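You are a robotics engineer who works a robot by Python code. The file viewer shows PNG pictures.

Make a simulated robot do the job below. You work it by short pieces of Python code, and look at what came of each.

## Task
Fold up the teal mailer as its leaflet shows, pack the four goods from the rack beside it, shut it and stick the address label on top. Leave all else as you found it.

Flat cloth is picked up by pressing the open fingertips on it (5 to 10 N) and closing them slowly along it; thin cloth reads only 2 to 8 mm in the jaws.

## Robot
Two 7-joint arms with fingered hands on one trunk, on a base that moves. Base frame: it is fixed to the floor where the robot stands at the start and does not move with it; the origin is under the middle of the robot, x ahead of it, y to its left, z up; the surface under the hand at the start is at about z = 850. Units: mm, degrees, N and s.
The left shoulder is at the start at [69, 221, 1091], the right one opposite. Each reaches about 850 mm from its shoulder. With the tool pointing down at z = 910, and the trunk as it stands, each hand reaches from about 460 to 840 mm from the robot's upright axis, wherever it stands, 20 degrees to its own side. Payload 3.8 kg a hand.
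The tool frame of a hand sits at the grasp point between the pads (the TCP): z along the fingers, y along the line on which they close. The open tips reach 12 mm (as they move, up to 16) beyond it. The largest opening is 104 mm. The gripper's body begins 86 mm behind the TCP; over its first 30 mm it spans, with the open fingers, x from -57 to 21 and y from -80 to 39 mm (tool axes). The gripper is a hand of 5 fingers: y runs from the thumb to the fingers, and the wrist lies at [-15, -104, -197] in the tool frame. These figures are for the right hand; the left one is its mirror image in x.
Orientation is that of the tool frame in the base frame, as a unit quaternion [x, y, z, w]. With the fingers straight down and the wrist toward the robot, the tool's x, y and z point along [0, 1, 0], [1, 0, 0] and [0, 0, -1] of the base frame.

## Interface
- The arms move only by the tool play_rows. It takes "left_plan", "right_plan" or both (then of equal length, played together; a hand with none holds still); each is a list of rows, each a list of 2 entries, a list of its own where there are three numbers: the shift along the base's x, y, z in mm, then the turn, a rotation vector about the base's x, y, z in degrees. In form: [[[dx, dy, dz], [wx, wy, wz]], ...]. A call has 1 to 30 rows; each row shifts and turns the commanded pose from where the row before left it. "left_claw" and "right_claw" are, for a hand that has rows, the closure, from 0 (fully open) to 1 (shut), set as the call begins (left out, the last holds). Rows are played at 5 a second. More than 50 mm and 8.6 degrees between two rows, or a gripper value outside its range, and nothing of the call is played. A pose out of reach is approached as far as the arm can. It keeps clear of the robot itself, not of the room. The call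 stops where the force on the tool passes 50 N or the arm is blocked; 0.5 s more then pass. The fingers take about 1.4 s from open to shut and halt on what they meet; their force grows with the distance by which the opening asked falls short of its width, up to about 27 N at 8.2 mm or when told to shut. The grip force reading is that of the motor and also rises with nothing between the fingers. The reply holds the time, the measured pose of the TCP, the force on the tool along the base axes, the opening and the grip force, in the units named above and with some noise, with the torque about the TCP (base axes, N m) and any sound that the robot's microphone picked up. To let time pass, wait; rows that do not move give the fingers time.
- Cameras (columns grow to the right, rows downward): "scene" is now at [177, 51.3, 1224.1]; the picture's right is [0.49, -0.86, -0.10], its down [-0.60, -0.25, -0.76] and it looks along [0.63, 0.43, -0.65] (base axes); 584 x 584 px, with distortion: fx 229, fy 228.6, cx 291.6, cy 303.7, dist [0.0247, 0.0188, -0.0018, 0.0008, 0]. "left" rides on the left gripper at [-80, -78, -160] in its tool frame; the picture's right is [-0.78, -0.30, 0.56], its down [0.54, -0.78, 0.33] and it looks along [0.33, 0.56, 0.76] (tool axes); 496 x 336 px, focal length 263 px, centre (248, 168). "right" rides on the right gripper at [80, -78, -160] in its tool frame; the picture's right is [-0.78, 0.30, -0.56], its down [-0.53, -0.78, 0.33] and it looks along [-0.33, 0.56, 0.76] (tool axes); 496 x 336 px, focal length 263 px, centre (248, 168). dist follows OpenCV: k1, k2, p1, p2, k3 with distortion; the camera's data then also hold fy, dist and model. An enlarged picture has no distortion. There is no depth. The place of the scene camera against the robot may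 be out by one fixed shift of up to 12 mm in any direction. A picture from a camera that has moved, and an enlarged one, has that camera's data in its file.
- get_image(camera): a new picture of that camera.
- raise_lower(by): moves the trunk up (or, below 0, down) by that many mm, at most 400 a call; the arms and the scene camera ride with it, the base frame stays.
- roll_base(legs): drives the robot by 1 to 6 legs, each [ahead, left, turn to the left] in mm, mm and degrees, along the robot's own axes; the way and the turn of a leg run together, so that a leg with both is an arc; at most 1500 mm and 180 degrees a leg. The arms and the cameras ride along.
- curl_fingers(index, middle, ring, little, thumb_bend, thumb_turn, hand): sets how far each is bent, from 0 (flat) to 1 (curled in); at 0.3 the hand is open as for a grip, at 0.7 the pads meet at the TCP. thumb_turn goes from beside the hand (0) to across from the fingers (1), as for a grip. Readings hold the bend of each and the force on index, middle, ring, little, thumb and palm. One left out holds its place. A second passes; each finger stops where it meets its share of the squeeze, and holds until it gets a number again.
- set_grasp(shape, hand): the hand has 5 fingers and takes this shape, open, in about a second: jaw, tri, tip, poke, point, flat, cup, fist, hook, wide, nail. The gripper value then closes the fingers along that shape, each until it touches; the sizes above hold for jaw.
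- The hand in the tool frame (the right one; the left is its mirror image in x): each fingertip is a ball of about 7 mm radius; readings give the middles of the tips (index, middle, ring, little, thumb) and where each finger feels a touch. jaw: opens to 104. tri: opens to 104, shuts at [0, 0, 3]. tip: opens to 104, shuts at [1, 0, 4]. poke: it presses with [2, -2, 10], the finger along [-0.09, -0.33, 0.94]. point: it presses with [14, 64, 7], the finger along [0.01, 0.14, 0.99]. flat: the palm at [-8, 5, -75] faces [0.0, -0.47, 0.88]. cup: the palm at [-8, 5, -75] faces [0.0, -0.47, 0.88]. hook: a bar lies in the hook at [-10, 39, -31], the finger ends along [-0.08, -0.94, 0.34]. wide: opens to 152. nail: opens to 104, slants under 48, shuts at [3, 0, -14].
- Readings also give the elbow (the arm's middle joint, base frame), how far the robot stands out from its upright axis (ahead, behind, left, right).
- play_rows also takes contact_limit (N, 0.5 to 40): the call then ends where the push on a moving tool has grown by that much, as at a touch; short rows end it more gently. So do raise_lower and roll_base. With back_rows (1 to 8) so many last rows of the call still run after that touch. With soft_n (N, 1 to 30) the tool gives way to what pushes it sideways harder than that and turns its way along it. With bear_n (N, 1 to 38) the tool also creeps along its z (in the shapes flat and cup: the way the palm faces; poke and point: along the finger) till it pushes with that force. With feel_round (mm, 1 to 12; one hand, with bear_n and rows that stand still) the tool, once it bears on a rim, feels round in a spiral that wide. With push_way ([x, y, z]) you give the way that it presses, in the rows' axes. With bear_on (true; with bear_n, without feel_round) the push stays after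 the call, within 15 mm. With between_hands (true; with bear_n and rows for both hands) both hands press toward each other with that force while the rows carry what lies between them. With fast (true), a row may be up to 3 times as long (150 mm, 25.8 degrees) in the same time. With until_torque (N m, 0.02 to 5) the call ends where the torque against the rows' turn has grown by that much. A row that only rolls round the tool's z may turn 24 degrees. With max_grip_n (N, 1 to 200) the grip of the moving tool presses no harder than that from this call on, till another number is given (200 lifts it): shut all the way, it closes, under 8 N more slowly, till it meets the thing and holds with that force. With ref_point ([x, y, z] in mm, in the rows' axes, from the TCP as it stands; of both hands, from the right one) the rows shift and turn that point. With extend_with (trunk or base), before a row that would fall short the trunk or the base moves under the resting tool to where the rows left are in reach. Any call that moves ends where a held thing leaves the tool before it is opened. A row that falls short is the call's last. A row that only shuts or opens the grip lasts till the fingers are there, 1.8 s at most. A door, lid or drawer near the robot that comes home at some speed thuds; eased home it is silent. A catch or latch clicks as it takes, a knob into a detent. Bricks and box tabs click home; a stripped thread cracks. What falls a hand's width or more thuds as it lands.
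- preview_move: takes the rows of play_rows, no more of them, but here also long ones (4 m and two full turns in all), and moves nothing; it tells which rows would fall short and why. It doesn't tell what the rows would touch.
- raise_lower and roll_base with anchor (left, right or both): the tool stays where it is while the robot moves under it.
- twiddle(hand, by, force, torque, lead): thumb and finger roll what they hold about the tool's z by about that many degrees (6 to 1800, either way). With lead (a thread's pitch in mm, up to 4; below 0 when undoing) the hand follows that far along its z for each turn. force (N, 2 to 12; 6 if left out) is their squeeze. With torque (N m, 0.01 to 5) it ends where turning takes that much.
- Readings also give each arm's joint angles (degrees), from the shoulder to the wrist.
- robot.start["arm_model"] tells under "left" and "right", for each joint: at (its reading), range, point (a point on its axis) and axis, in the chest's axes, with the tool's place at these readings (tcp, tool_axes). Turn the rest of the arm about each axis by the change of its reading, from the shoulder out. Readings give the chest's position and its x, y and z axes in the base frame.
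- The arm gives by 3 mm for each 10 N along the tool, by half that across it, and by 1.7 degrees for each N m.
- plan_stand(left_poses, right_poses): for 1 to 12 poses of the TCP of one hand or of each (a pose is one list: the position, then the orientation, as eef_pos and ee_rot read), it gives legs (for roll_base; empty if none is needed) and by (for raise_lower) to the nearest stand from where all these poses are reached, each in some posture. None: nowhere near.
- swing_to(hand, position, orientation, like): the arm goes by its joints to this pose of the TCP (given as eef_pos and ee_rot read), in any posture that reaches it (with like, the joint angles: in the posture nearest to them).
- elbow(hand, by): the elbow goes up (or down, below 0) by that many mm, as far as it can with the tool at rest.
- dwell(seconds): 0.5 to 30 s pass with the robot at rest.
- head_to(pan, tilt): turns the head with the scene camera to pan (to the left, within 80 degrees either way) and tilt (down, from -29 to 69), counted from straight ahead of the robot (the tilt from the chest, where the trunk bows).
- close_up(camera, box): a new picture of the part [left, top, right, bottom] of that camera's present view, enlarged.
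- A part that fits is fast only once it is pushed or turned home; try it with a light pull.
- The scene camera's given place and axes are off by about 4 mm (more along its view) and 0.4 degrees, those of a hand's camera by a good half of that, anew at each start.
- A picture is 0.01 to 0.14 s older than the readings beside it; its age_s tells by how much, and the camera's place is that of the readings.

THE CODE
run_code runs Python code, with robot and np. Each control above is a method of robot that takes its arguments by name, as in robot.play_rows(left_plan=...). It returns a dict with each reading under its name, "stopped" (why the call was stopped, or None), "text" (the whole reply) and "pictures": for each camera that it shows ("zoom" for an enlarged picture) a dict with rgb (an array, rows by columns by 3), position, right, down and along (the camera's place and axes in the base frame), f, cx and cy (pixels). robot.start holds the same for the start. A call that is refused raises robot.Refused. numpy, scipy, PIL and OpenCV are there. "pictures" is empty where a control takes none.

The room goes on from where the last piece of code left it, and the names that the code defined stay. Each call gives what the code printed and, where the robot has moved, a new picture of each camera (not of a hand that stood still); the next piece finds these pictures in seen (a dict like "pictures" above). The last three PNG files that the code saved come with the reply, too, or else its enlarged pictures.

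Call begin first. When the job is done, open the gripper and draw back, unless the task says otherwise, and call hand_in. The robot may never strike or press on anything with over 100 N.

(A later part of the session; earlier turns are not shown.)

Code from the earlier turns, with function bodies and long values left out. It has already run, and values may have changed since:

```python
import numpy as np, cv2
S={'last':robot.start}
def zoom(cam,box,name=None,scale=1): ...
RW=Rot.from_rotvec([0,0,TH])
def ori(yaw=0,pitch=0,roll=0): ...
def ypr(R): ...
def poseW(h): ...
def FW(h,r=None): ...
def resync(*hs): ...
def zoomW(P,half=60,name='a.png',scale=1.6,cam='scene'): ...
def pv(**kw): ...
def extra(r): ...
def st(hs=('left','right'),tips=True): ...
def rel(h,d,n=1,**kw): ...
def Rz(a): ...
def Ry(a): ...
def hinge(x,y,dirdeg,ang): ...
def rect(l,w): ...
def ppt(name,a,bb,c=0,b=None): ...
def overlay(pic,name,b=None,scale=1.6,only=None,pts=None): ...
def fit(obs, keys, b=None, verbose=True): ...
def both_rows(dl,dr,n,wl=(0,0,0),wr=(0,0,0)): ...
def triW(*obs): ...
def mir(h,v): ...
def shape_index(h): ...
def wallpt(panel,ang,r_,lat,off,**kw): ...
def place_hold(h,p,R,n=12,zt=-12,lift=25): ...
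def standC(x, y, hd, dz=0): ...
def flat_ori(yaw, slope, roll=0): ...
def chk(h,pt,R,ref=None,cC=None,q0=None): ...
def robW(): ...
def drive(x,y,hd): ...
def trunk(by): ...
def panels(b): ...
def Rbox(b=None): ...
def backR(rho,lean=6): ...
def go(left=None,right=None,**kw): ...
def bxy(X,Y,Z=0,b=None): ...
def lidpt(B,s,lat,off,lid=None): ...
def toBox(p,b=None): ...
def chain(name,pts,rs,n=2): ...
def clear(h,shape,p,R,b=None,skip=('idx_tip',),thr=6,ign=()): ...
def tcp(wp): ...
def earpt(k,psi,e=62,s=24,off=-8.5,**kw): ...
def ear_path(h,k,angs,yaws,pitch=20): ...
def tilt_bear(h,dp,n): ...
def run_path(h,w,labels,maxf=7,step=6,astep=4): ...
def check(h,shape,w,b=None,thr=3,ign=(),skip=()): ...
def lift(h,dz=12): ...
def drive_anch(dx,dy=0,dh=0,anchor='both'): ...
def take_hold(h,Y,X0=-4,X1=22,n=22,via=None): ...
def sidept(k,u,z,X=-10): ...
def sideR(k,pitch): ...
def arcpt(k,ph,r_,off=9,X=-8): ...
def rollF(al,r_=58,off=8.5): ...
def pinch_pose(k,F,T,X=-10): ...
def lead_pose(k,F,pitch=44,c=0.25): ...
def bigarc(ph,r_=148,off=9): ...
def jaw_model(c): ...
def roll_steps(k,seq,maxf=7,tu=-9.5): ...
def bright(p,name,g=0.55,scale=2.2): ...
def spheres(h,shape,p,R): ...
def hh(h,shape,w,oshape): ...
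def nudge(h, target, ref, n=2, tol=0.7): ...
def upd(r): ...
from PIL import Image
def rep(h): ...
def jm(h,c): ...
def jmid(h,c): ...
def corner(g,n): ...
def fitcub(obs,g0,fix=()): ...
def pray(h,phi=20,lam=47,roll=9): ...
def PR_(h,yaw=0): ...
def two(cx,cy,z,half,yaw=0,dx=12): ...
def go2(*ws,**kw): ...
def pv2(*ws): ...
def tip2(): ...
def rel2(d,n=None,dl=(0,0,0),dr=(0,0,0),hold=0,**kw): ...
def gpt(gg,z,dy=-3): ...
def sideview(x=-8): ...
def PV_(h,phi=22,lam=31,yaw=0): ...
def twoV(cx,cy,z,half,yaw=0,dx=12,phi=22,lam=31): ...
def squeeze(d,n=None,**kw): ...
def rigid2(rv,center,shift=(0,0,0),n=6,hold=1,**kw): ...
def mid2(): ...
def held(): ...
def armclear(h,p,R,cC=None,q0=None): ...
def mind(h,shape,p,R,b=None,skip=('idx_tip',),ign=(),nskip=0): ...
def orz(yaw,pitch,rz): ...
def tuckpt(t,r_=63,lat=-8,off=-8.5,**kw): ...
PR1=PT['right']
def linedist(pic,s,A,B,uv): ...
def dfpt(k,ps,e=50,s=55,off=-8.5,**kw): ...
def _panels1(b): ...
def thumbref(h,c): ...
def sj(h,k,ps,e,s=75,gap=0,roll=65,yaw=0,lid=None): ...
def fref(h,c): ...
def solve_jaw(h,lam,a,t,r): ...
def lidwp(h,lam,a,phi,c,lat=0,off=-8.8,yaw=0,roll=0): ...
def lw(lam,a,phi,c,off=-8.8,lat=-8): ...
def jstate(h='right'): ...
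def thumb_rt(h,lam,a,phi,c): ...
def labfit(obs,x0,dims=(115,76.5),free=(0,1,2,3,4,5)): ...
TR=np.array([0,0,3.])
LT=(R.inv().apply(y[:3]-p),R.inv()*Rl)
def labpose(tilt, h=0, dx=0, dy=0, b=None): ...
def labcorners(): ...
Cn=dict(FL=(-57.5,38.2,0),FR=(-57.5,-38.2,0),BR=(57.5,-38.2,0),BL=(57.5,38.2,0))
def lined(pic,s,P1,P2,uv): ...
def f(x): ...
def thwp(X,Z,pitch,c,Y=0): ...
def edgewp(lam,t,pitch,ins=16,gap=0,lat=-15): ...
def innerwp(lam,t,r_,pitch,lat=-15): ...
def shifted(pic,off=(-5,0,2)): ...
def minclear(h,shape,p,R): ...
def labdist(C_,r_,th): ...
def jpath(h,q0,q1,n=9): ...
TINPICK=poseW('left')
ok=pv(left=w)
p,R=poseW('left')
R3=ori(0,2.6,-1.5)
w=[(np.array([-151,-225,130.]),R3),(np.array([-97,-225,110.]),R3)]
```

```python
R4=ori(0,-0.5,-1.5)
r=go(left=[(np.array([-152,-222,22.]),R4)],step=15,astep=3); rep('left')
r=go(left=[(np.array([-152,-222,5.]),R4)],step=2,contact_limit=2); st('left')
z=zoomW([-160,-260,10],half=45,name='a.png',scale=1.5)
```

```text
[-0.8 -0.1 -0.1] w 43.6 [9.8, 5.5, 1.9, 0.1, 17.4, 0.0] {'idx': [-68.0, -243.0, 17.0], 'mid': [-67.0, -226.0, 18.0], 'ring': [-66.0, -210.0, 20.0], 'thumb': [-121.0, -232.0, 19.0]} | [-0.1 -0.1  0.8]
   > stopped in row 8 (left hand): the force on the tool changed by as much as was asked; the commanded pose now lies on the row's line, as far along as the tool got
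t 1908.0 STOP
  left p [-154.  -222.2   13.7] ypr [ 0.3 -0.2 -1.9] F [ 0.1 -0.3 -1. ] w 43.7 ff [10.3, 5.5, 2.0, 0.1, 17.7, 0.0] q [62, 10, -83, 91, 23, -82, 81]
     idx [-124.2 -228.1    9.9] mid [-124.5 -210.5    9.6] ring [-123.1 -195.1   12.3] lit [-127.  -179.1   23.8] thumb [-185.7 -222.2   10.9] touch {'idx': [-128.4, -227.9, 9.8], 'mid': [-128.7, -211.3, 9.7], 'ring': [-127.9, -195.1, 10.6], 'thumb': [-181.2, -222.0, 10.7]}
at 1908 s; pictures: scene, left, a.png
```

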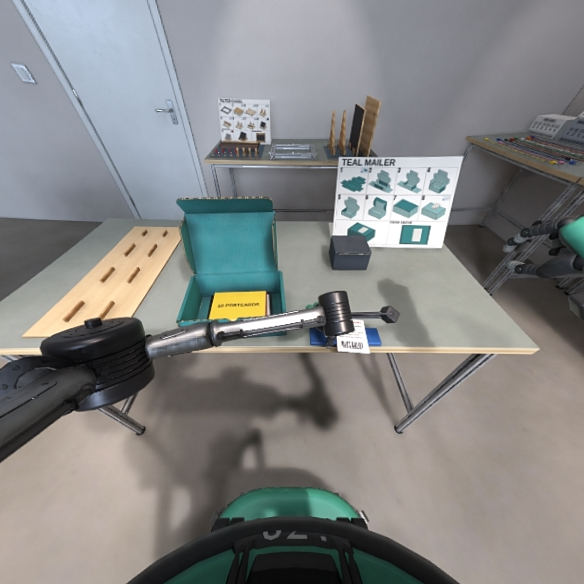

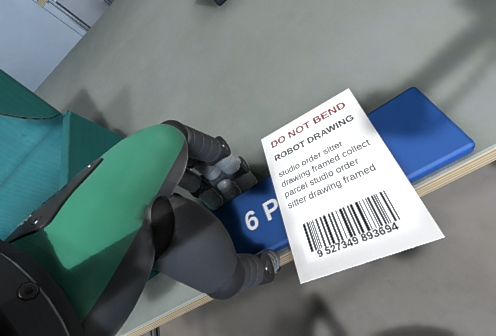

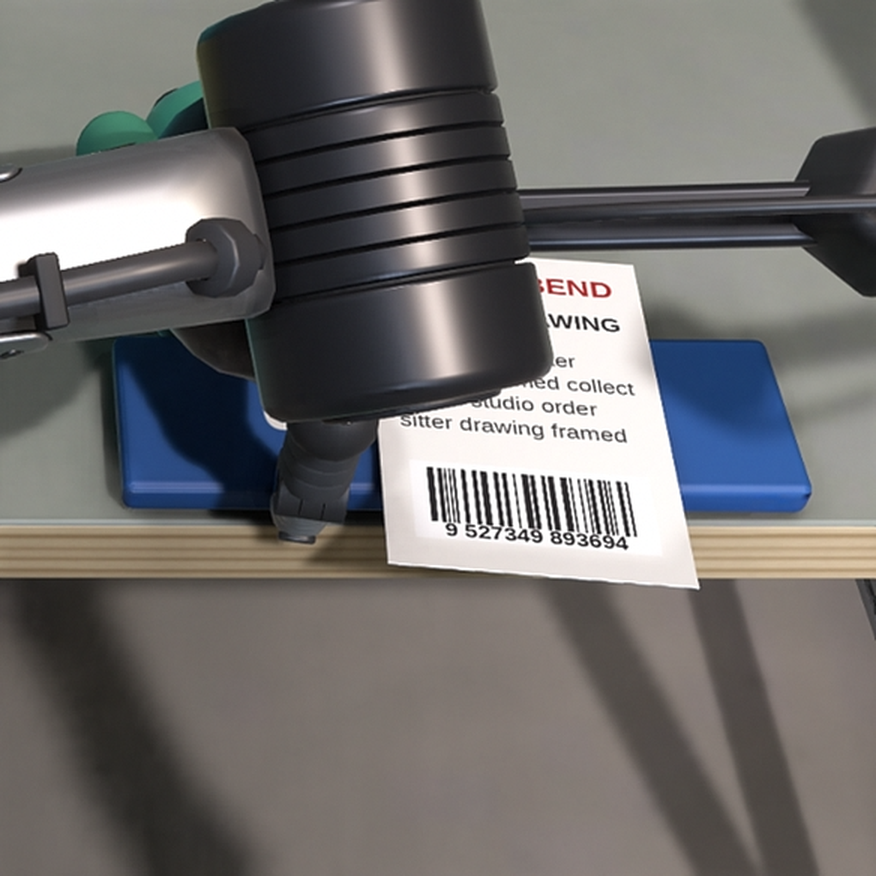

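```python
zl=zoom('left',[230,70,490,300],'b.png',2)
print(zl['rgb'].shape, z['rgb'].shape)
w=[(np.array([-240,-520,200.]),ori(0,55),TR),(np.array([-260,-420,80.]),ori(-4,68),TR),(np.array([-255,-285,25.]),ori(-6,72),TR),(np.array([-200,-285,22.]),ori(-6,72),TR)]
pv(right=w)
```

```text
(336, 496, 3) (584, 584, 3)
PV 13 rows: every row is in reach
at 1908 s; pictures: scene, b.png
```

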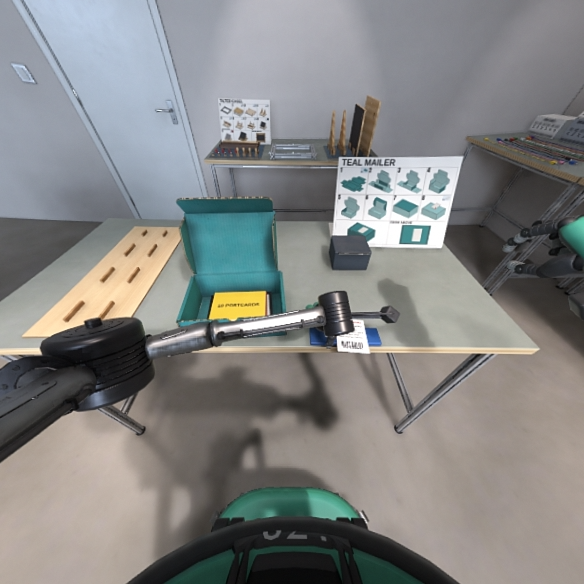

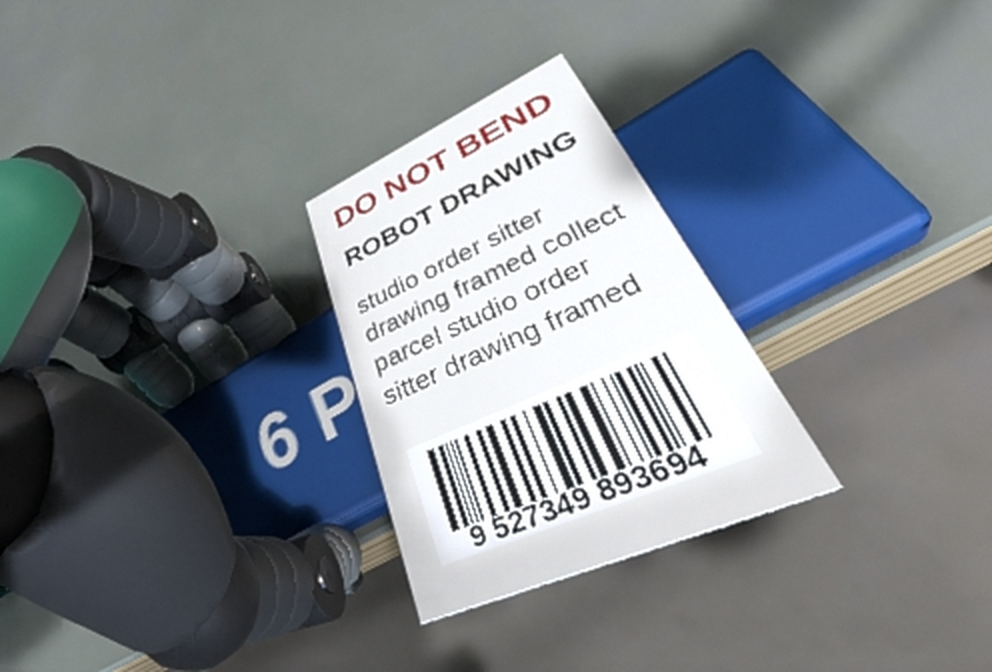

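```python
obsL=(zl,2,dict(FL=(420,625),FR=(844,487),BR=(561,53),BL=(306,203)))
y,Rl=labfit([obsL],[-150,-280,16,-6,6,0])
obsS=(shifted(z),1.5,dict(FL=(388,564),FR=(699,588),BR=(634,264)))
y2,Rl2=labfit([obsL,obsS],y)
for k,v in Cn.items(): print(k,y[:3]+Rl.apply(v),y2[:3]+Rl2.apply(v))
w=[(np.array([-240,-520,200.]),ori(0,55),TR),(np.array([-265,-420,80.]),ori(-4,66),TR),(np.array([-265,-300,35.]),ori(-6,68),TR)]
if pv(right=w):
    r=go(right=w,step=25,astep=5,right_claw=0.7,hold=1); st()
```

```text
label [-155.1 -281.4   14.9   -5.3    5.9   -0.4] res [ 0. -0.  0.  0.  0. -0. -0.  0.]
label [-155.2 -281.6   15.2   -5.2    6.    -0.2] res [ 1. -0.  2. -0.  1. -0.  0. -0. -3. -1. -1. -0. -2. -1.]
FL [-208.6 -238.1   20.6] [-208.7 -238.3   21. ]
FR [-215.5 -314.2   21.1] [-215.6 -314.4   21.3]
BR [-101.6 -324.6    9.3] [-101.7 -324.8    9.3]
BL [ -94.7 -248.6    8.8] [ -94.8 -248.8    9. ]
PV 10 rows: every row is in reach
t 1912.3 
  left p [-154.  -222.2   13.6] ypr [ 0.3 -0.2 -1.9] F [0.8 0.4 0.8] w 43.7 ff [10.3, 5.6, 1.7, 0.0, 17.9, 0.0] q [62, 10, -83, 90, 23, -82, 81]
     idx [-124.2 -228.2    9.8] mid [-124.5 -210.6    9.5] ring [-123.1 -195.2   12.2] lit [-127.  -179.2   23.7] thumb [-185.7 -222.3   10.8] touch {'idx': [-128.6, -228.6, 9.6], 'mid': [-128.8, -210.7, 9.5], 'ring': [-129.3, -194.9, 11.7], 'thumb': [-180.1, -222.1, 10.1]}
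  right p [-269.  -300.1   35.4] ypr [-6.  67.9 -0. ] F [ 0.6 -0.4 -0.1] w 31.4 ff [0.0, 0.1, 0.0, 0.0, 0.0, 0.1] q [37, 52, -108, 116, -79, -103, 117]
     idx [-256.2 -292.5   55.3] mid [-257.  -310.2   55.3] ring [-325.  -319.7   49.3] lit [-332.7 -328.6   51.4] thumb [-274.6 -299.    12. ] touch {}
at 1912 s; pictures: scene, right
```

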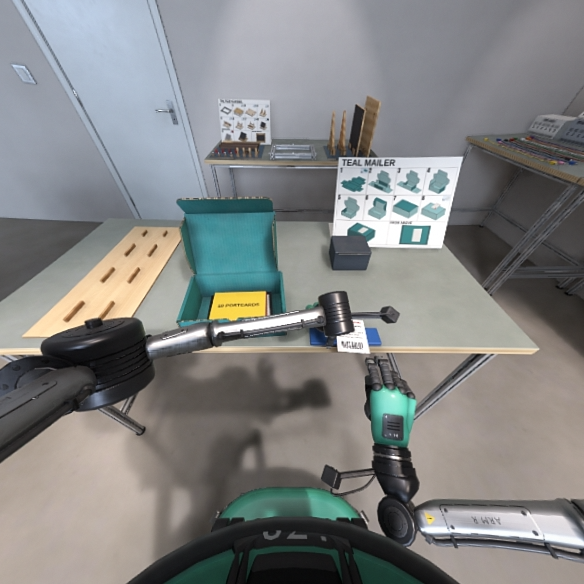

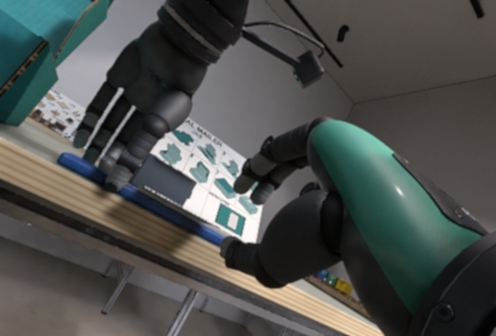

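```python
zr=zoomW([-190,-275,15],half=80,name='a.png',scale=2,cam='right')
LP=y2[:3]+Rl2.apply([-57.5+14,0,0]); print(LP)
for pit in (72,76,80,84):
    print(pit); pv(right=[(LP+[-40,3,3],ori(-5,pit),TR),(LP,ori(-5,pit),TR)])
print(S['last']['text'])
```

```text
[-198.3 -277.6   19.7]
72
PV 2 rows: every row is in reach
76
PV 2 rows: every row is in reach
80
PV 3 rows: every row is in reach
84
PV 3 rows: right hand would fall short: row 2 (row 2: the arm would meet the robot's body; short by 10.0 mm and 4.0 degrees; another posture of the arm reaches the last pose; with extend_with the robot looks for a place from which the rows are in reach)
time_s: 1912.3
left_eef_pos: [393.3, 191.8, 863.6]
left_ee_rot: [0.653, 0.757, -0.012, 0.011]
left_wrist_force: [0.7, 0.5, 0.8]
left_moment: [0.01, 0.01, 0.01]
left_grip_width: 43.7
left_gripper_force: 18.1
left_shape: jaw
left_bend: [0.52, 0.52, 0.52, 0.57, 0.55, 1.0]
left_finger forces: [10.3, 5.6, 1.7, 0.0, 17.9, 0.0]
left_fingertips: [[-6.0, 29.7, 3.9], [11.6, 29.5, 3.6], [26.9, 31.0, 0.4], [42.5, 27.2, -11.6], [0.2, -31.7, 2.9]]
left_touch: [[-6.4, 25.3, 4.1], [11.5, 25.2, 3.6], [27.3, 24.8, 0.9], -, [0.4, -26.1, 3.6]]
left_joint angles: [62.0, 10.0, -83.1, 90.5, 22.7, -82.4, 81.1]
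left_elbow: [149.9, 501.0, 1070.2]
right_eef_pos: [290.4, 98.5, 885.4]
right_ee_rot: [0.576, 0.597, 0.402, 0.388]
right_wrist_force: [0.6, -0.3, -0.1]
right_moment: [0.0, 0.01, -0.03]
right_grip_width: 31.4
right_gripper_force: 0.1
right_shape: tri
right_bend: [0.58, 0.58, 0.95, 0.96, 0.58, 1.0]
right_finger forces: [0.0, 0.1, 0.0, 0.0, 0.0, 0.1]
right_fingertips: [[8.9, 22.9, 3.6], [-8.8, 23.3, 4.6], [-25.4, -7.3, -54.9], [-35.1, -7.9, -61.9], [0.5, -23.8, 3.5]]
right_joint angles: [36.9, 52.3, -108.1, 116.1, -78.8, -103.3, 117.4]
right_elbow: [102.3, -194.7, 1049.5]
right joints allow a turn about the tool's z of: [120.0, -260.0]
trunk travel left (down, up): [-296.0, 160.0]
robot x, y, heading: [-92.8, 220.0, 8.4]
stands out: [540.0, 358.0, 337.0, 506.0]
chest position: [-100.3, 214.8, 1224.5]
chest axes: [[0.9872, 0.1441, -0.069], [-0.1444, 0.9895, 0.0001], [0.0683, 0.0098, 0.9976]]
head pan, tilt: [0.0, 42.1]
at 1912 s; pictures: scene, a.png
```

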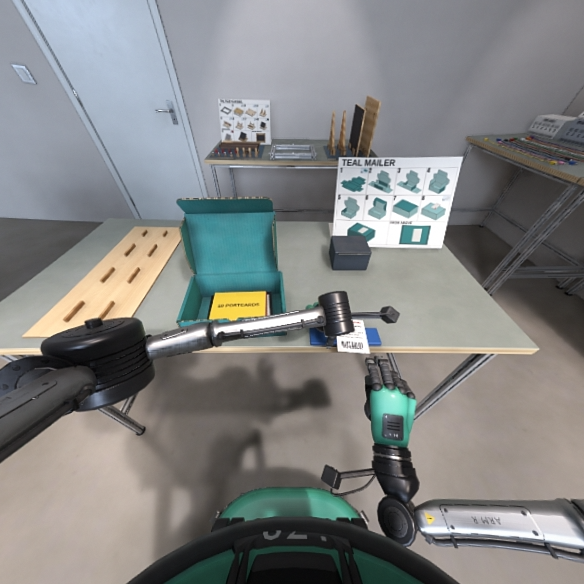

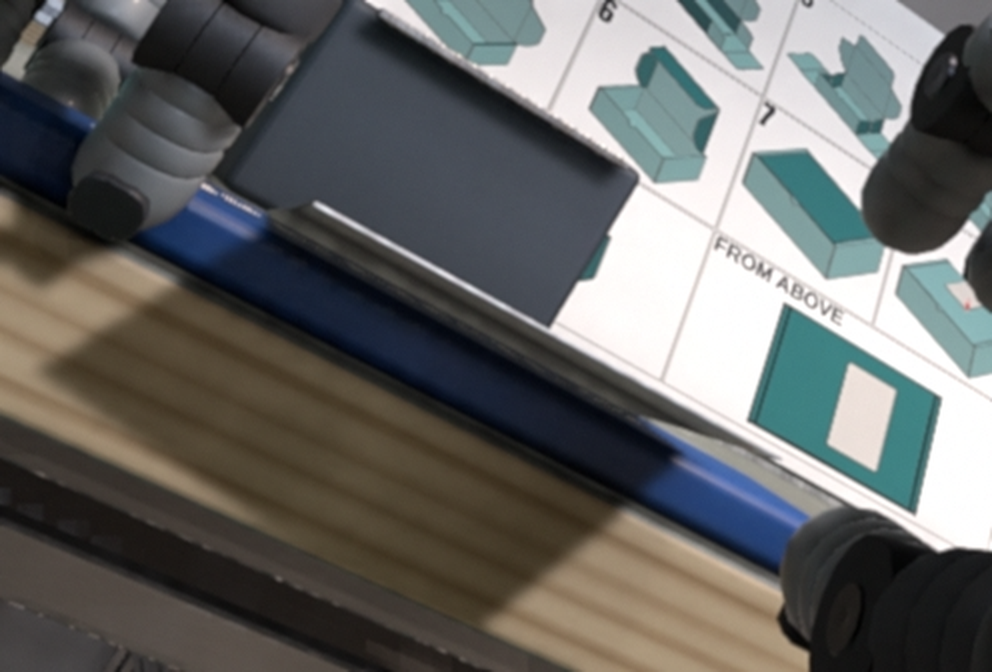

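```python
for i in range(3):
    r=rel('left',[0,0,-1.2],n=3); print(poseW('left')[0],FW('left'),r['left_finger forces'])
    if FW('left')[2]>2.5: break
dzL=poseW('left')[0][2]-13.6; LP2=LP+[0,0,dzL]; print(LP2)
RP=ori(-5,79)
w=[(LP2+[-40,3,3],RP,TR),(LP2,RP,TR)]
if pv(right=w):
    r=go(right=w[:1],step=15,astep=4,right_claw=0.8,hold=2)
    r=go(right=w[1:],step=5,hold=1); st()
zr=zoomW(LP2,half=80,name='a.png',scale=2,cam='right')
zl=zoom('left',[230,70,490,300],'b.png',2)
```

```text
[-153.8 -222.3   13.3] [-0.3 -0.7  2.1] [10.2, 6.1, 1.8, 0.1, 18.3, 0.1]
[-153.2 -221.7   12.5] [-0.8  1.2  4.7] [10.2, 7.0, 1.8, 0.0, 18.6, 0.0]
[-198.3 -277.6   18.6]
PV 3 rows: every row is in reach
t 1918.0 
  left p [-153.2 -221.6   12.5] ypr [ 0.3 -0.  -1.7] F [-0.7  1.2  3.8] w 44.0 ff [10.5, 8.3, 2.1, 0.1, 18.3, 0.0] q [62, 10, -83, 90, 22, -82, 81]
     idx [-123.1 -227.4    9.7] mid [-123.  -211.     8.2] ring [-122.3 -194.5   11.3] lit [-126.2 -178.6   22.8] thumb [-184.9 -221.6    9.6] touch {'idx': [-128.4, -228.0, 8.7], 'mid': [-126.1, -210.0, 5.5], 'ring': [-128.5, -194.6, 12.1], 'thumb': [-180.1, -221.7, 9.1]}
  right p [-201.2 -277.3   18.8] ypr [-6.  79.   0.9] F [0.8 0.5 0.5] w 19.8 ff [0.0, 0.1, 0.0, 0.0, 0.1, 0.1] q [32, 41, -95, 95, -86, -98, 124]
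     idx [-192.9 -268.9   35.6] mid [-195.1 -286.9   35.9] ring [-259.4 -297.4   22.5] lit [-266.3 -308.    23.6] thumb [-201.7 -276.7    0.4] touch {}
at 1918 s; pictures: scene, right, a.png, b.png
```

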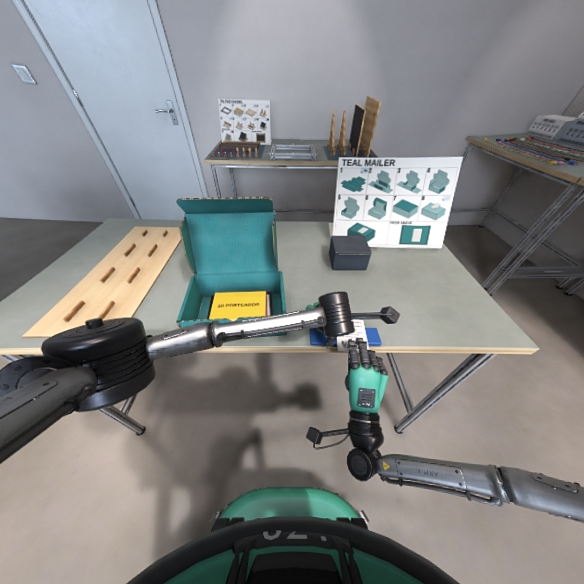

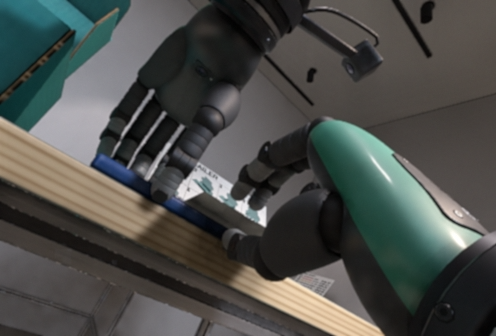

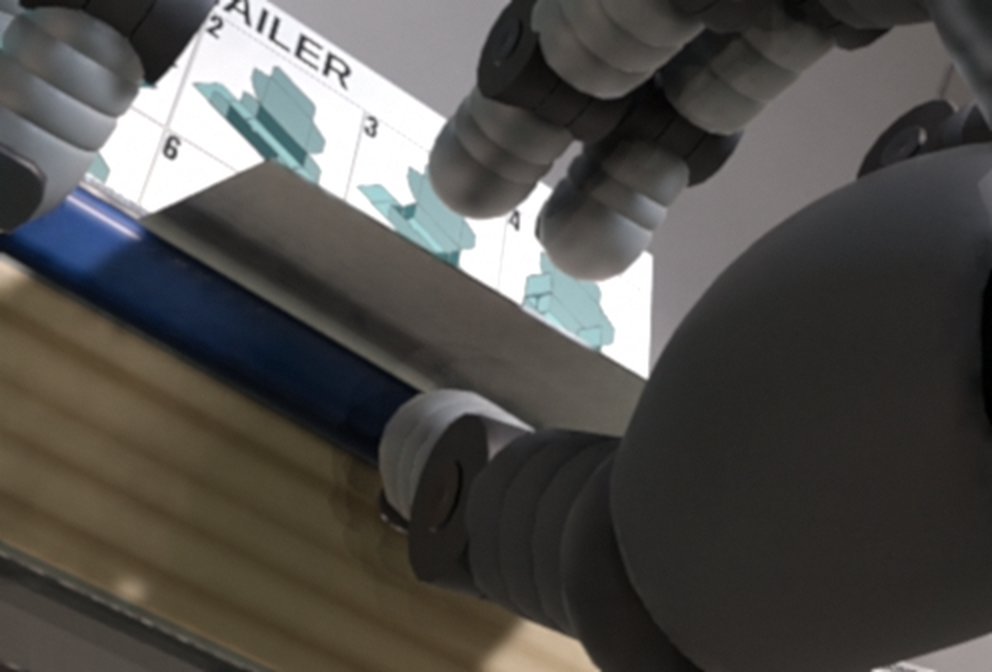

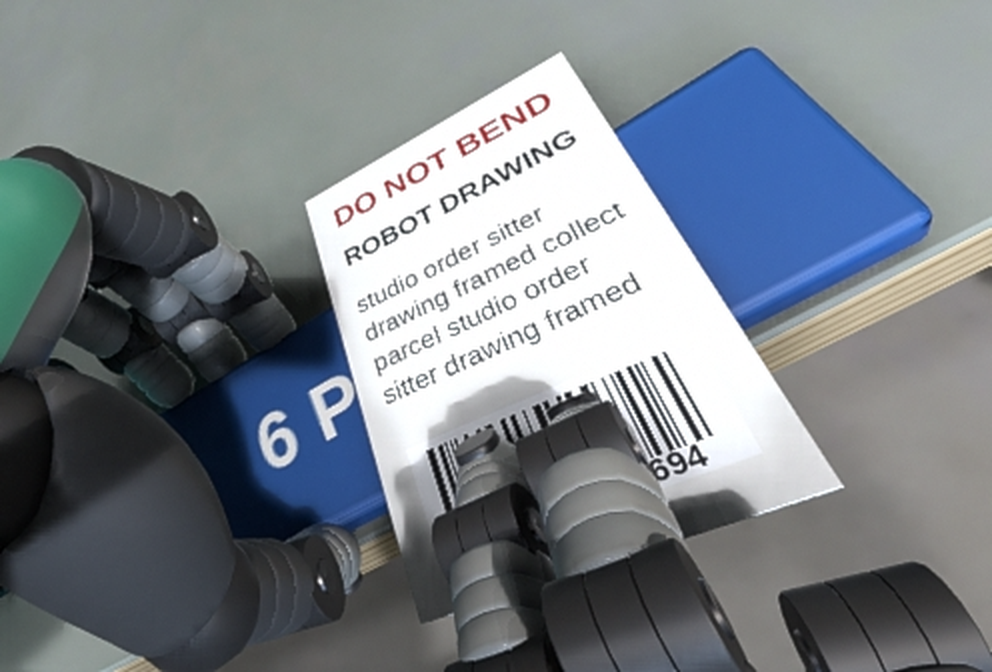

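```python
obsL=(zl,2,dict(FR=(846,489),BR=(561,52),BL=(305,203),FL=(420,625)))
obsR=(zr,2,dict(FL=(268,162)))
y3,Rl3=labfit([obsL,obsR],y2)
LP3=y3[:3]+Rl3.apply([-57.5+14,0,0]); p,R=poseW('right'); print(LP3,p+R.apply(TR))
dz=LP3[2]-(p+R.apply(TR))[2]
r=rel('right',[0,0,float(np.clip(dz,-2,2))],n=2)
r=rel('right',[0,0,0],n=10,right_claw=1.0,max_grip_n=7); st()
zl=zoom('left',[230,70,490,300],'b.png',2)
```

```text
label [-155.9 -281.7   13.5   -5.2    5.2   -0.1] res [-1. -0.  0.  0.  0. -1.  1.  1. -0. -0.]
[-199.  -277.7   17.4] [-198.3 -277.6   18.2]
t 1921.4 
  left p [-153.2 -221.7   12.4] ypr [ 0.3  0.1 -1.7] F [-0.5  0.5  4.5] w 43.9 ff [10.5, 8.6, 2.0, 0.1, 18.3, 0.1] q [62, 10, -83, 90, 22, -82, 81]
     idx [-123.1 -227.5    9.6] mid [-123.  -211.1    8.1] ring [-122.3 -194.6   11.3] lit [-126.2 -178.7   22.8] thumb [-184.9 -221.7    9.4] touch {'idx': [-128.2, -227.5, 9.2], 'mid': [-126.3, -209.6, 5.2], 'ring': [-128.6, -194.6, 12.1], 'thumb': [-180.4, -222.8, 9.3]}
  right p [-200.6 -278.    19.2] ypr [-6.1 79.   0.8] F [ 0.3 -0.   1.9] w 0.0 ff [6.9, 1.1, 0.0, 0.1, 6.4, 0.0] q [32, 41, -95, 95, -86, -98, 124]
     idx [-195.6 -270.9   21.9] mid [-197.9 -286.9   23.4] ring [-268.4 -296.1   27.8] lit [-274.  -307.6   27.5] thumb [-199.  -277.5   11.3] touch {'idx': [-196.0, -270.3, 17.3], 'mid': [-197.4, -286.1, 16.9], 'thumb': [-199.1, -278.4, 17.0]}
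at 1921 s; pictures: scene, right, b.png
```

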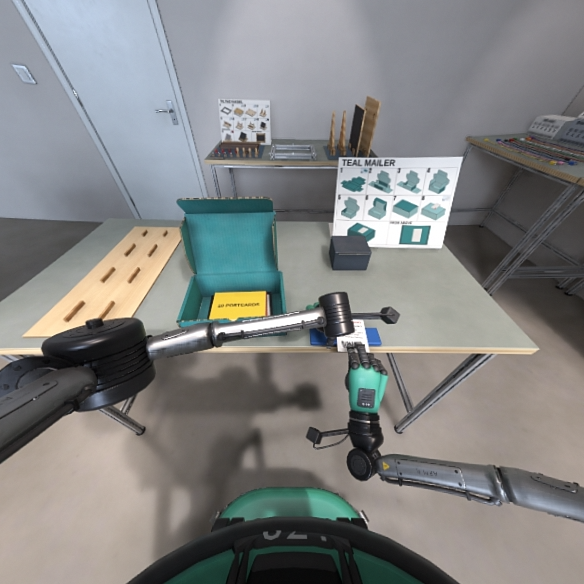

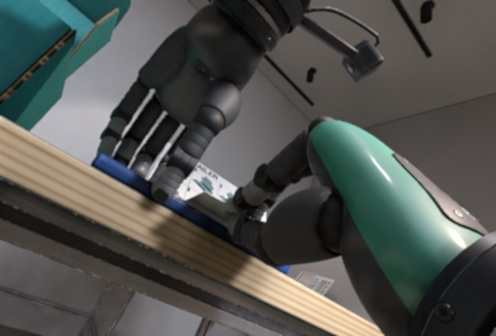

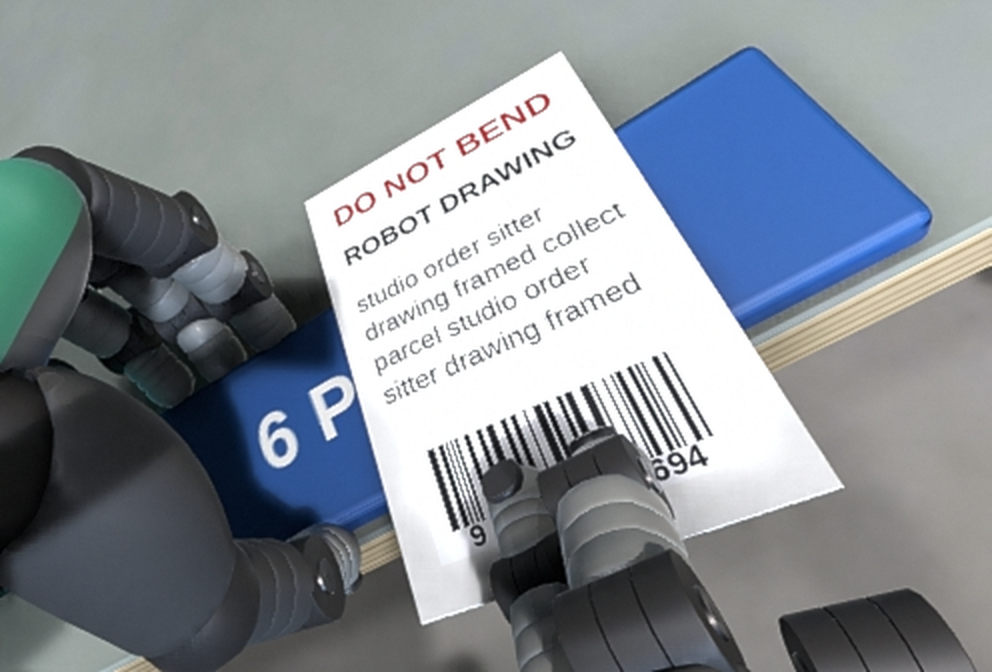

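```python
def tinpix(pic):
    a=pic['rgb'].astype(int); m=(a[...,2]>a[...,0]+50)&(a[...,2]>a[...,1]+25)
    ys,xs=np.nonzero(m); i=np.argmax(xs); j=np.argmin(ys); return (int(xs[i]),int(ys[i])),(int(xs[j]),int(ys[j]))
print(tinpix(robot.get_image(camera='left')['pictures']['left']))
for i in range(6):
    r=upd(robot.play_rows(right_plan=[[RW.apply([0.1,0,1.0]).tolist(),[0,0,0]]]+[[[0,0,0],[0,0,0]]]*3)); resync('right'); extra(r)
    tp_=tinpix(robot.get_image(camera='left')['pictures']['left'])
    print(poseW('right')[0],FW('right'),r['right_finger forces'],'| L',FW('left'),r['left_finger forces'],tp_)
    if FW('right')[2]<-3.0 or r['stopped']: break
zl=zoom('left',[230,70,490,300],'b.png',2)
```

```text
((474, 141), (412, 86))
[-201.9 -277.9   19.6] [ 0.7  0.1 -0.5] [5.0, 2.1, 0.0, 0.0, 6.9, 0.0] | L [-1.  -0.4  3.9] [10.5, 8.4, 2.1, 0.1, 18.3, 0.0] ((474, 141), (413, 86))
[-200.4 -278.8   21.3] [-0.  -1.  -0.1] [4.9, 2.0, 0.0, 0.0, 6.8, 0.0] | L [-0.8  0.1  3.9] [10.5, 8.4, 2.1, 0.1, 18.4, 0.0] ((474, 141), (413, 86))
[-201.  -278.7   22.1] [-0.4 -0.1 -0.7] [5.0, 2.2, 0.0, 0.1, 7.0, 0.0] | L [-1.   0.6  5. ] [10.4, 8.4, 2.1, 0.0, 18.4, 0.0] ((475, 143), (412, 86))
[-200.5 -277.8   22.8] [-0.7 -0.1  0.3] [5.0, 2.2, 0.1, 0.0, 7.0, 0.1] | L [0.  1.6 4.5] [10.5, 8.4, 2.1, 0.0, 18.2, 0.1] ((474, 141), (413, 86))
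[-200.1 -278.    24. ] [-0.3 -0.3  0. ] [4.8, 2.3, 0.0, 0.0, 6.8, 0.1] | L [-0.4  0.2  4. ] [10.5, 8.4, 2.1, 0.0, 18.2, 0.0] ((474, 141), (413, 86))
[-201.  -276.7   25.2] [ 0.3 -0.6 -0.2] [4.7, 2.4, 0.1, 0.0, 6.8, 0.0] | L [-0.7  0.4  4.4] [10.5, 8.4, 2.1, 0.1, 18.2, 0.0] ((475, 144), (412, 86))
at 1927 s; pictures: scene, right, b.png
```

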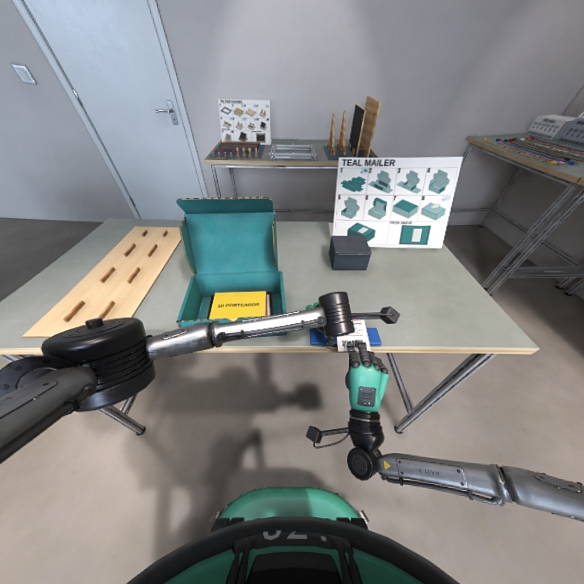

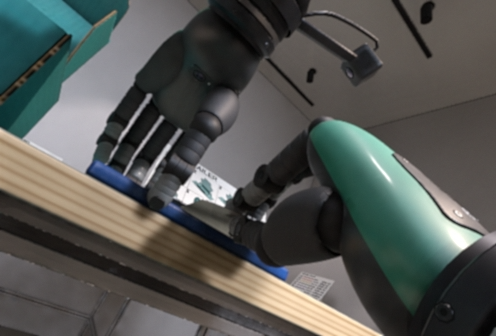

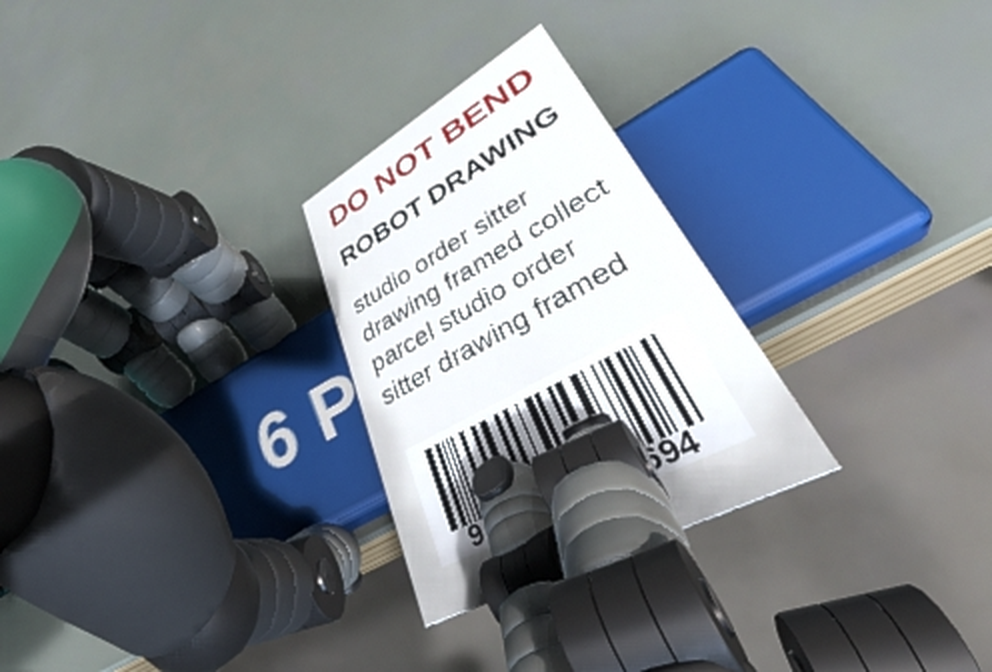

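```python
r=rel('right',[0,-8,18],n=6); rep('right')
r=rel('right',[10,-40,15],n=6); rep('right'); st('right')
zl=robot.get_image(camera='left')['pictures']['left']; Image.fromarray(zl['rgb']).resize((992,672),Image.LANCZOS).save('b.png')
p,R=poseW('right')
zs=zoomW(p+[45,0,0],half=45,name='a.png',scale=1.5)
zr=zoomW(p+[45,0,0],half=90,name='c.png',scale=2,cam='right')
```

```text
[-0.2  0.5 -0.8] w 0.0 [4.2, 2.5, 0.1, 0.0, 6.7, 0.0] {'idx': [-143.0, -288.0, 40.0], 'mid': [-146.0, -303.0, 43.0], 'thumb': [-145.0, -293.0, 40.0]} | [-1.   1.3  3.8]
[ 0.   0.2 -0.1] w 0.0 [4.3, 2.7, 0.1, 0.0, 6.9, 0.1] {'idx': [-136.0, -328.0, 55.0], 'mid': [-139.0, -344.0, 58.0], 'thumb': [-138.0, -334.0, 55.0]} | [-0.2  0.7  5.4]
t 1930.2 
  right p [-190.1 -326.    57.3] ypr [-5.6 78.9  0.2] F [ 0.   0.2 -0.1] w 0.0 ff [4.3, 2.7, 0.1, 0.0, 6.9, 0.1] q [34, 52, -93, 105, -85, -94, 126]
     idx [-185.  -318.    58.1] mid [-185.8 -334.9   62.3] ring [-257.8 -344.1   66. ] lit [-263.4 -355.6   65.8] thumb [-190.2 -326.1   50.2] touch {'idx': [-185.9, -319.5, 54.7], 'mid': [-187.5, -336.1, 58.2], 'thumb': [-187.5, -325.7, 54.9]}
at 1930 s; pictures: scene, right, b.png, a.png, c.png
```

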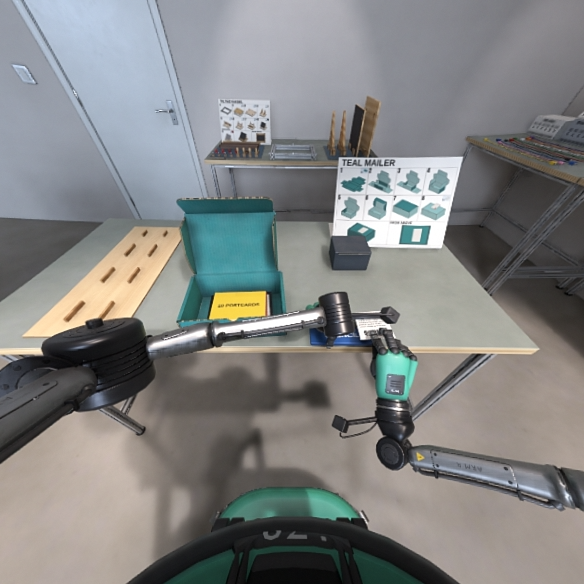

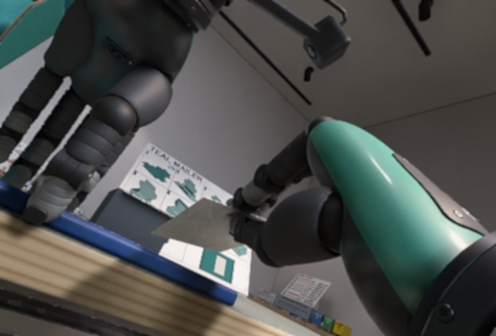

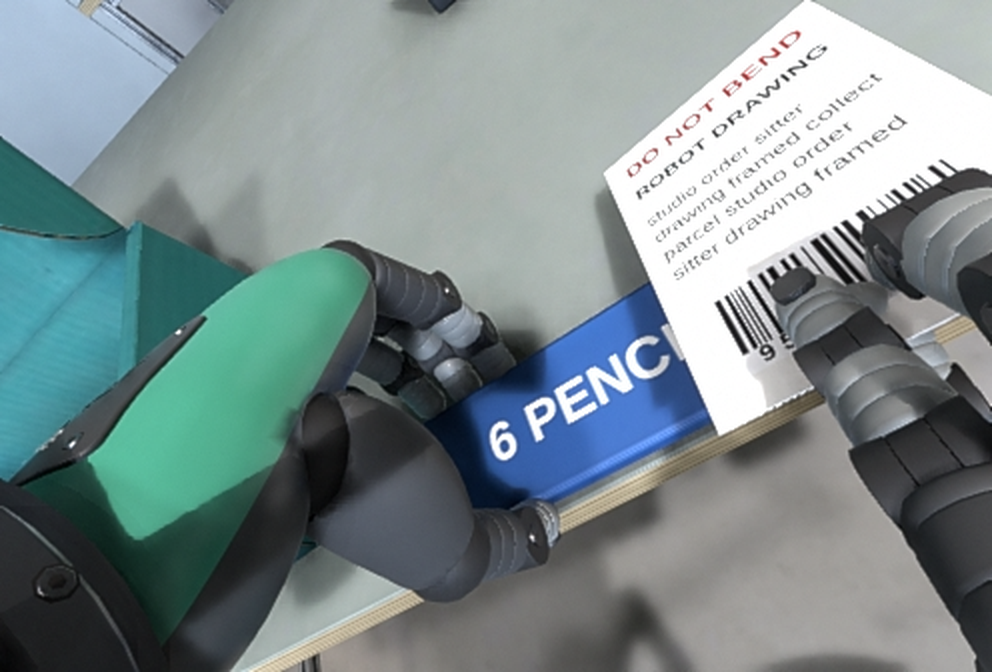

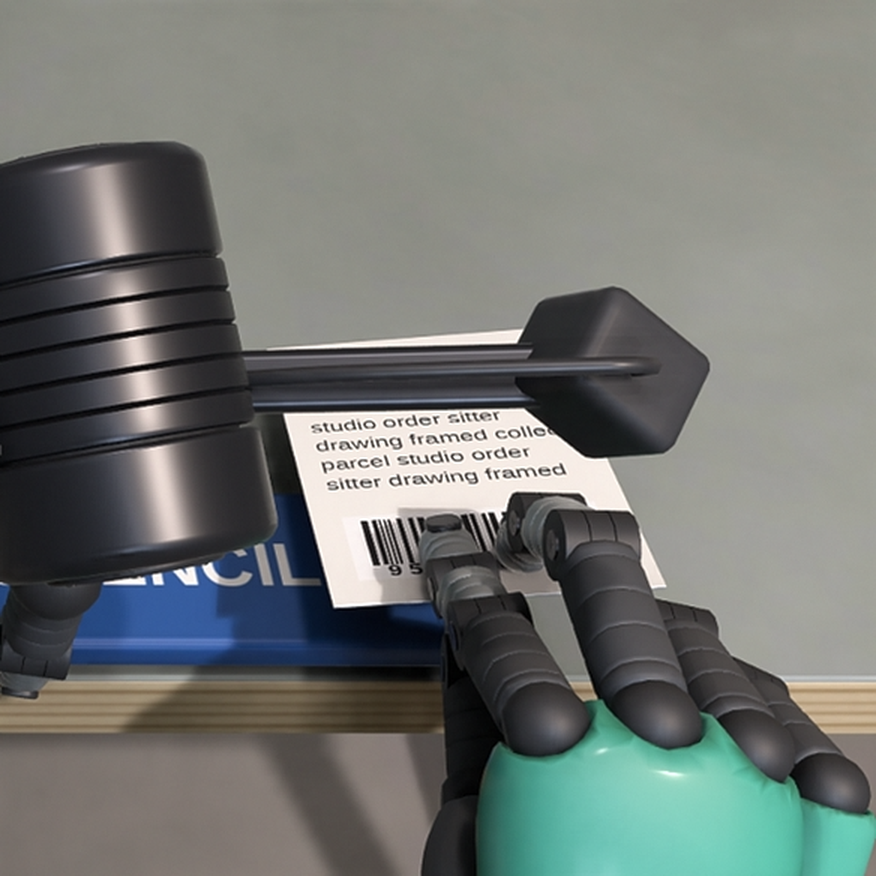

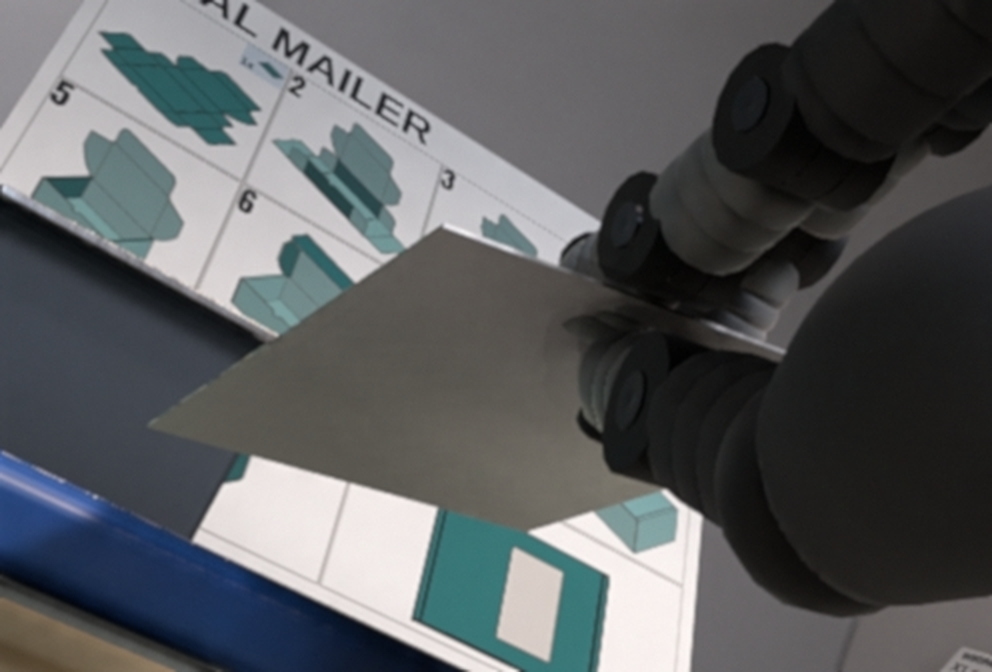

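```python
obs=[(zl,2,dict(FL=(718,436),BL=(604,173),BR=(808,0))),(shifted(zs),1.5,dict(FL=(332,607),FR=(665,587),BL=(268,349))),(zr,2,dict(FL=(445,227),BL=(149,426),BR=(527,531)))]
y4,Rl4=labfit(obs,[-145,-330,48,-5,10,-10])
p,R=poseW('right'); LT=(R.inv().apply(y4[:3]-p),R.inv()*Rl4); print(LT[0],np.round(labcorners(),1))
Rflat=LT[1].inv(); print('hand ypr for flat label',ypr(Rflat))
```

```text
label [-146.2 -332.    46.3   -5.6   14.7  -11. ] res [ 4. -5.  2. -3.  1. -7. -0.  5.  2.  4.  0.  1. -2. -4. -5.  0. -1.  1.]
[-1.9 -2.2 45.6] [[-199.7 -289.1   53.9]
 [-203.3 -364.    68. ]
 [ -92.6 -374.9   38.8]
 [ -89.  -299.9   24.6]]
hand ypr for flat label [-108.1   78.4  108. ]
at 1930 s; pictures: none, as the robot has not moved
```

```python
w=[(np.array([-185,-400,75.]),ori(-5,79)),(np.array([-150,-480,150.]),ori(-3,76))]
if pv(right=w):
    r=go(right=w,step=12,astep=3); rep('right')
    r=rel('left',[0,0,14],n=5); rep('left')
    r=go(left=[(np.array([-150,-222,131.]),ori(0,2.6,-1.5))],step=12); rep('left')
    drive(-576,-126,0)
    r=go(left=[(np.array([-151,-190,131.]),ori(3,2.6,-1.5))],step=12); rep('left')
    drive(-576,1,0); st()
```

```text
PV 5 rows: every row is in reach
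[-1.1 -1.1  0.2] w 0.0 [4.1, 2.9, 0.0, 0.1, 6.8, 0.0] {'idx': [-112.0, -484.0, 148.0], 'mid': [-114.0, -502.0, 150.0], 'thumb': [-113.0, -490.0, 148.0]} | [-0.9  0.2  4.4]
[ 0.1 -0.2 -0.7] w 43.8 [10.6, 4.7, 2.4, 0.1, 17.7, 0.1] {'idx': [-70.0, -241.0, 22.0], 'mid': [-68.0, -224.0, 21.0], 'ring': [-66.0, -208.0, 25.0], 'thumb': [-121.0, -230.0, 22.0]} | [-0.7 -0.2 -0.1]
[-0.1 -0.4 -1.2] w 43.4 [10.7, 4.8, 2.1, 0.1, 17.7, 0.0] {'idx': [-68.0, -243.0, 128.0], 'mid': [-66.0, -226.0, 127.0], 'ring': [-65.0, -209.0, 130.0], 'thumb': [-119.0, -233.0, 126.0]} | [ 0.1  0.4 -0.2]
robot [-576.8 -130.8   -0.2]
[ 1.1  0.7 -0.2] w 43.8 [9.7, 5.1, 2.6, 0.0, 17.6, 0.0] {'idx': [-64.0, -208.0, 129.0], 'mid': [-64.0, -193.0, 129.0], 'ring': [-63.0, -175.0, 132.0], 'thumb': [-116.0, -201.0, 127.0]} | [0.3 0.2 0.4]
robot [-572.     3.7    0.1]
t 1942.5 
  left p [-150.6  -61.8  131. ] ypr [ 3.2  2.2 -1.3] F [-0.4 -0.7 -0.7] w 43.8 ff [9.7, 5.0, 2.6, 0.0, 17.6, 0.0] q [66, 15, -75, 113, 27, -104, 84]
     idx [-120.   -64.8  128.8] mid [-121.2  -49.9  127.4] ring [-121.8  -32.6  131.2] lit [-126.2  -17.6  142.7] thumb [-182.1  -63.4  126.9] touch {'idx': [-125.6, -65.5, 128.6], 'mid': [-125.5, -50.7, 127.8], 'ring': [-127.4, -32.5, 131.2], 'thumb': [-177.6, -63.4, 127.1]}
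  right p [ -94.3 -351.5  148.9] ypr [-3.3 76.1  0.5] F [-0.8 -0.6 -0.4] w 0.0 ff [4.3, 2.6, 0.1, 0.0, 7.0, 0.0] q [42, 82, -88, 115, -79, -77, 144]
     idx [ -89.9 -342.7  150.4] mid [ -89.4 -360.2  153.7] ring [-160.7 -372.5  160.7] lit [-165.8 -384.2  160.7] thumb [ -93.5 -351.8  141.9] touch {'idx': [-91.4, -344.0, 146.4], 'mid': [-91.3, -362.1, 149.1], 'thumb': [-91.4, -350.3, 146.3]}
at 1943 s; pictures: scene, right, left
```

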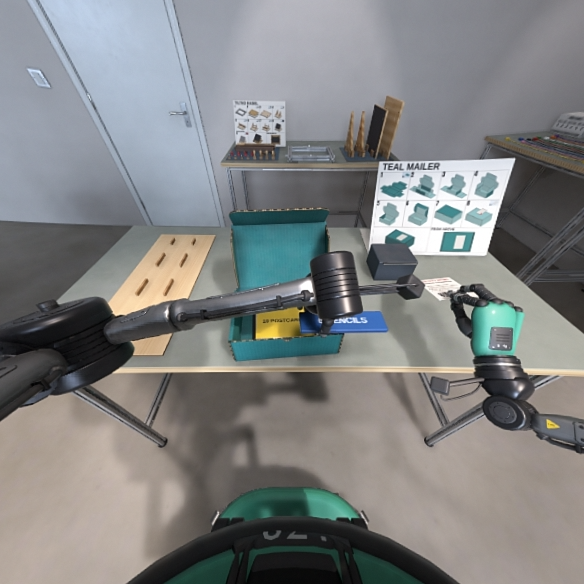

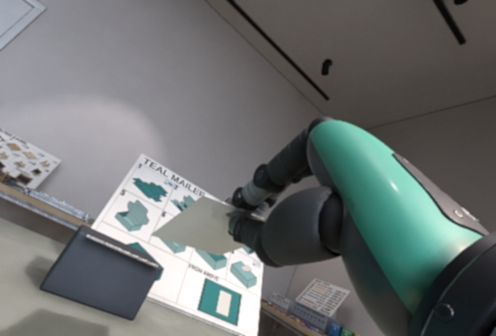

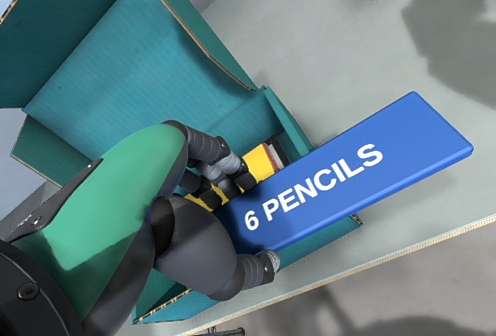

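```python
p0,R0_=TINPICK; Rt=Rbox()*ori(1,2.6,-1.5)
w=[(np.array([-151,55,131.]),Rt),(p0+[-10,0,78],Rt),(p0+[-4,0,45],Rt),(p0+[-1,0,14],Rt)]
check('left','j4',w,thr=8)
if pv(left=w):
    r=go(left=w,step=12,hold=1); rep('left'); st('left')
z=zoomW(bxy(0,0,50),half=60,name='a.png',scale=1.5)
```

```text
CHK 22 {}
PV 7 rows: every row is in reach
[ 0.1  0.2 -0.5] w 43.4 [9.9, 4.7, 2.2, 0.0, 16.8, 0.0] {'idx': [31.0, 41.0, 51.0], 'mid': [30.0, 58.0, 50.0], 'ring': [30.0, 73.0, 54.0], 'thumb': [-21.0, 46.0, 49.0]} | [ 0.6 -0.8 -0.4]
t 1947.3 
  left p [-78.2  65.9  53.5] ypr [ 6.4  2.6 -1.5] F [ 0.1  0.2 -0.5] w 43.4 ff [9.9, 4.7, 2.2, 0.0, 16.8, 0.0] q [58, 35, -73, 110, 24, -84, 77]
     idx [-47.4  62.5  51.1] mid [-49.7  80.4  50.7] ring [-50.5  96.5  54.2] lit [-56.5 111.4  65.2] thumb [-109.6   62.6   49.2] touch {'idx': [-52.4, 63.1, 51.1], 'mid': [-54.9, 79.2, 50.0], 'ring': [-56.8, 94.8, 53.7], 'thumb': [-104.4, 63.3, 49.2]}
at 1947 s; pictures: scene, right, left, a.png
```

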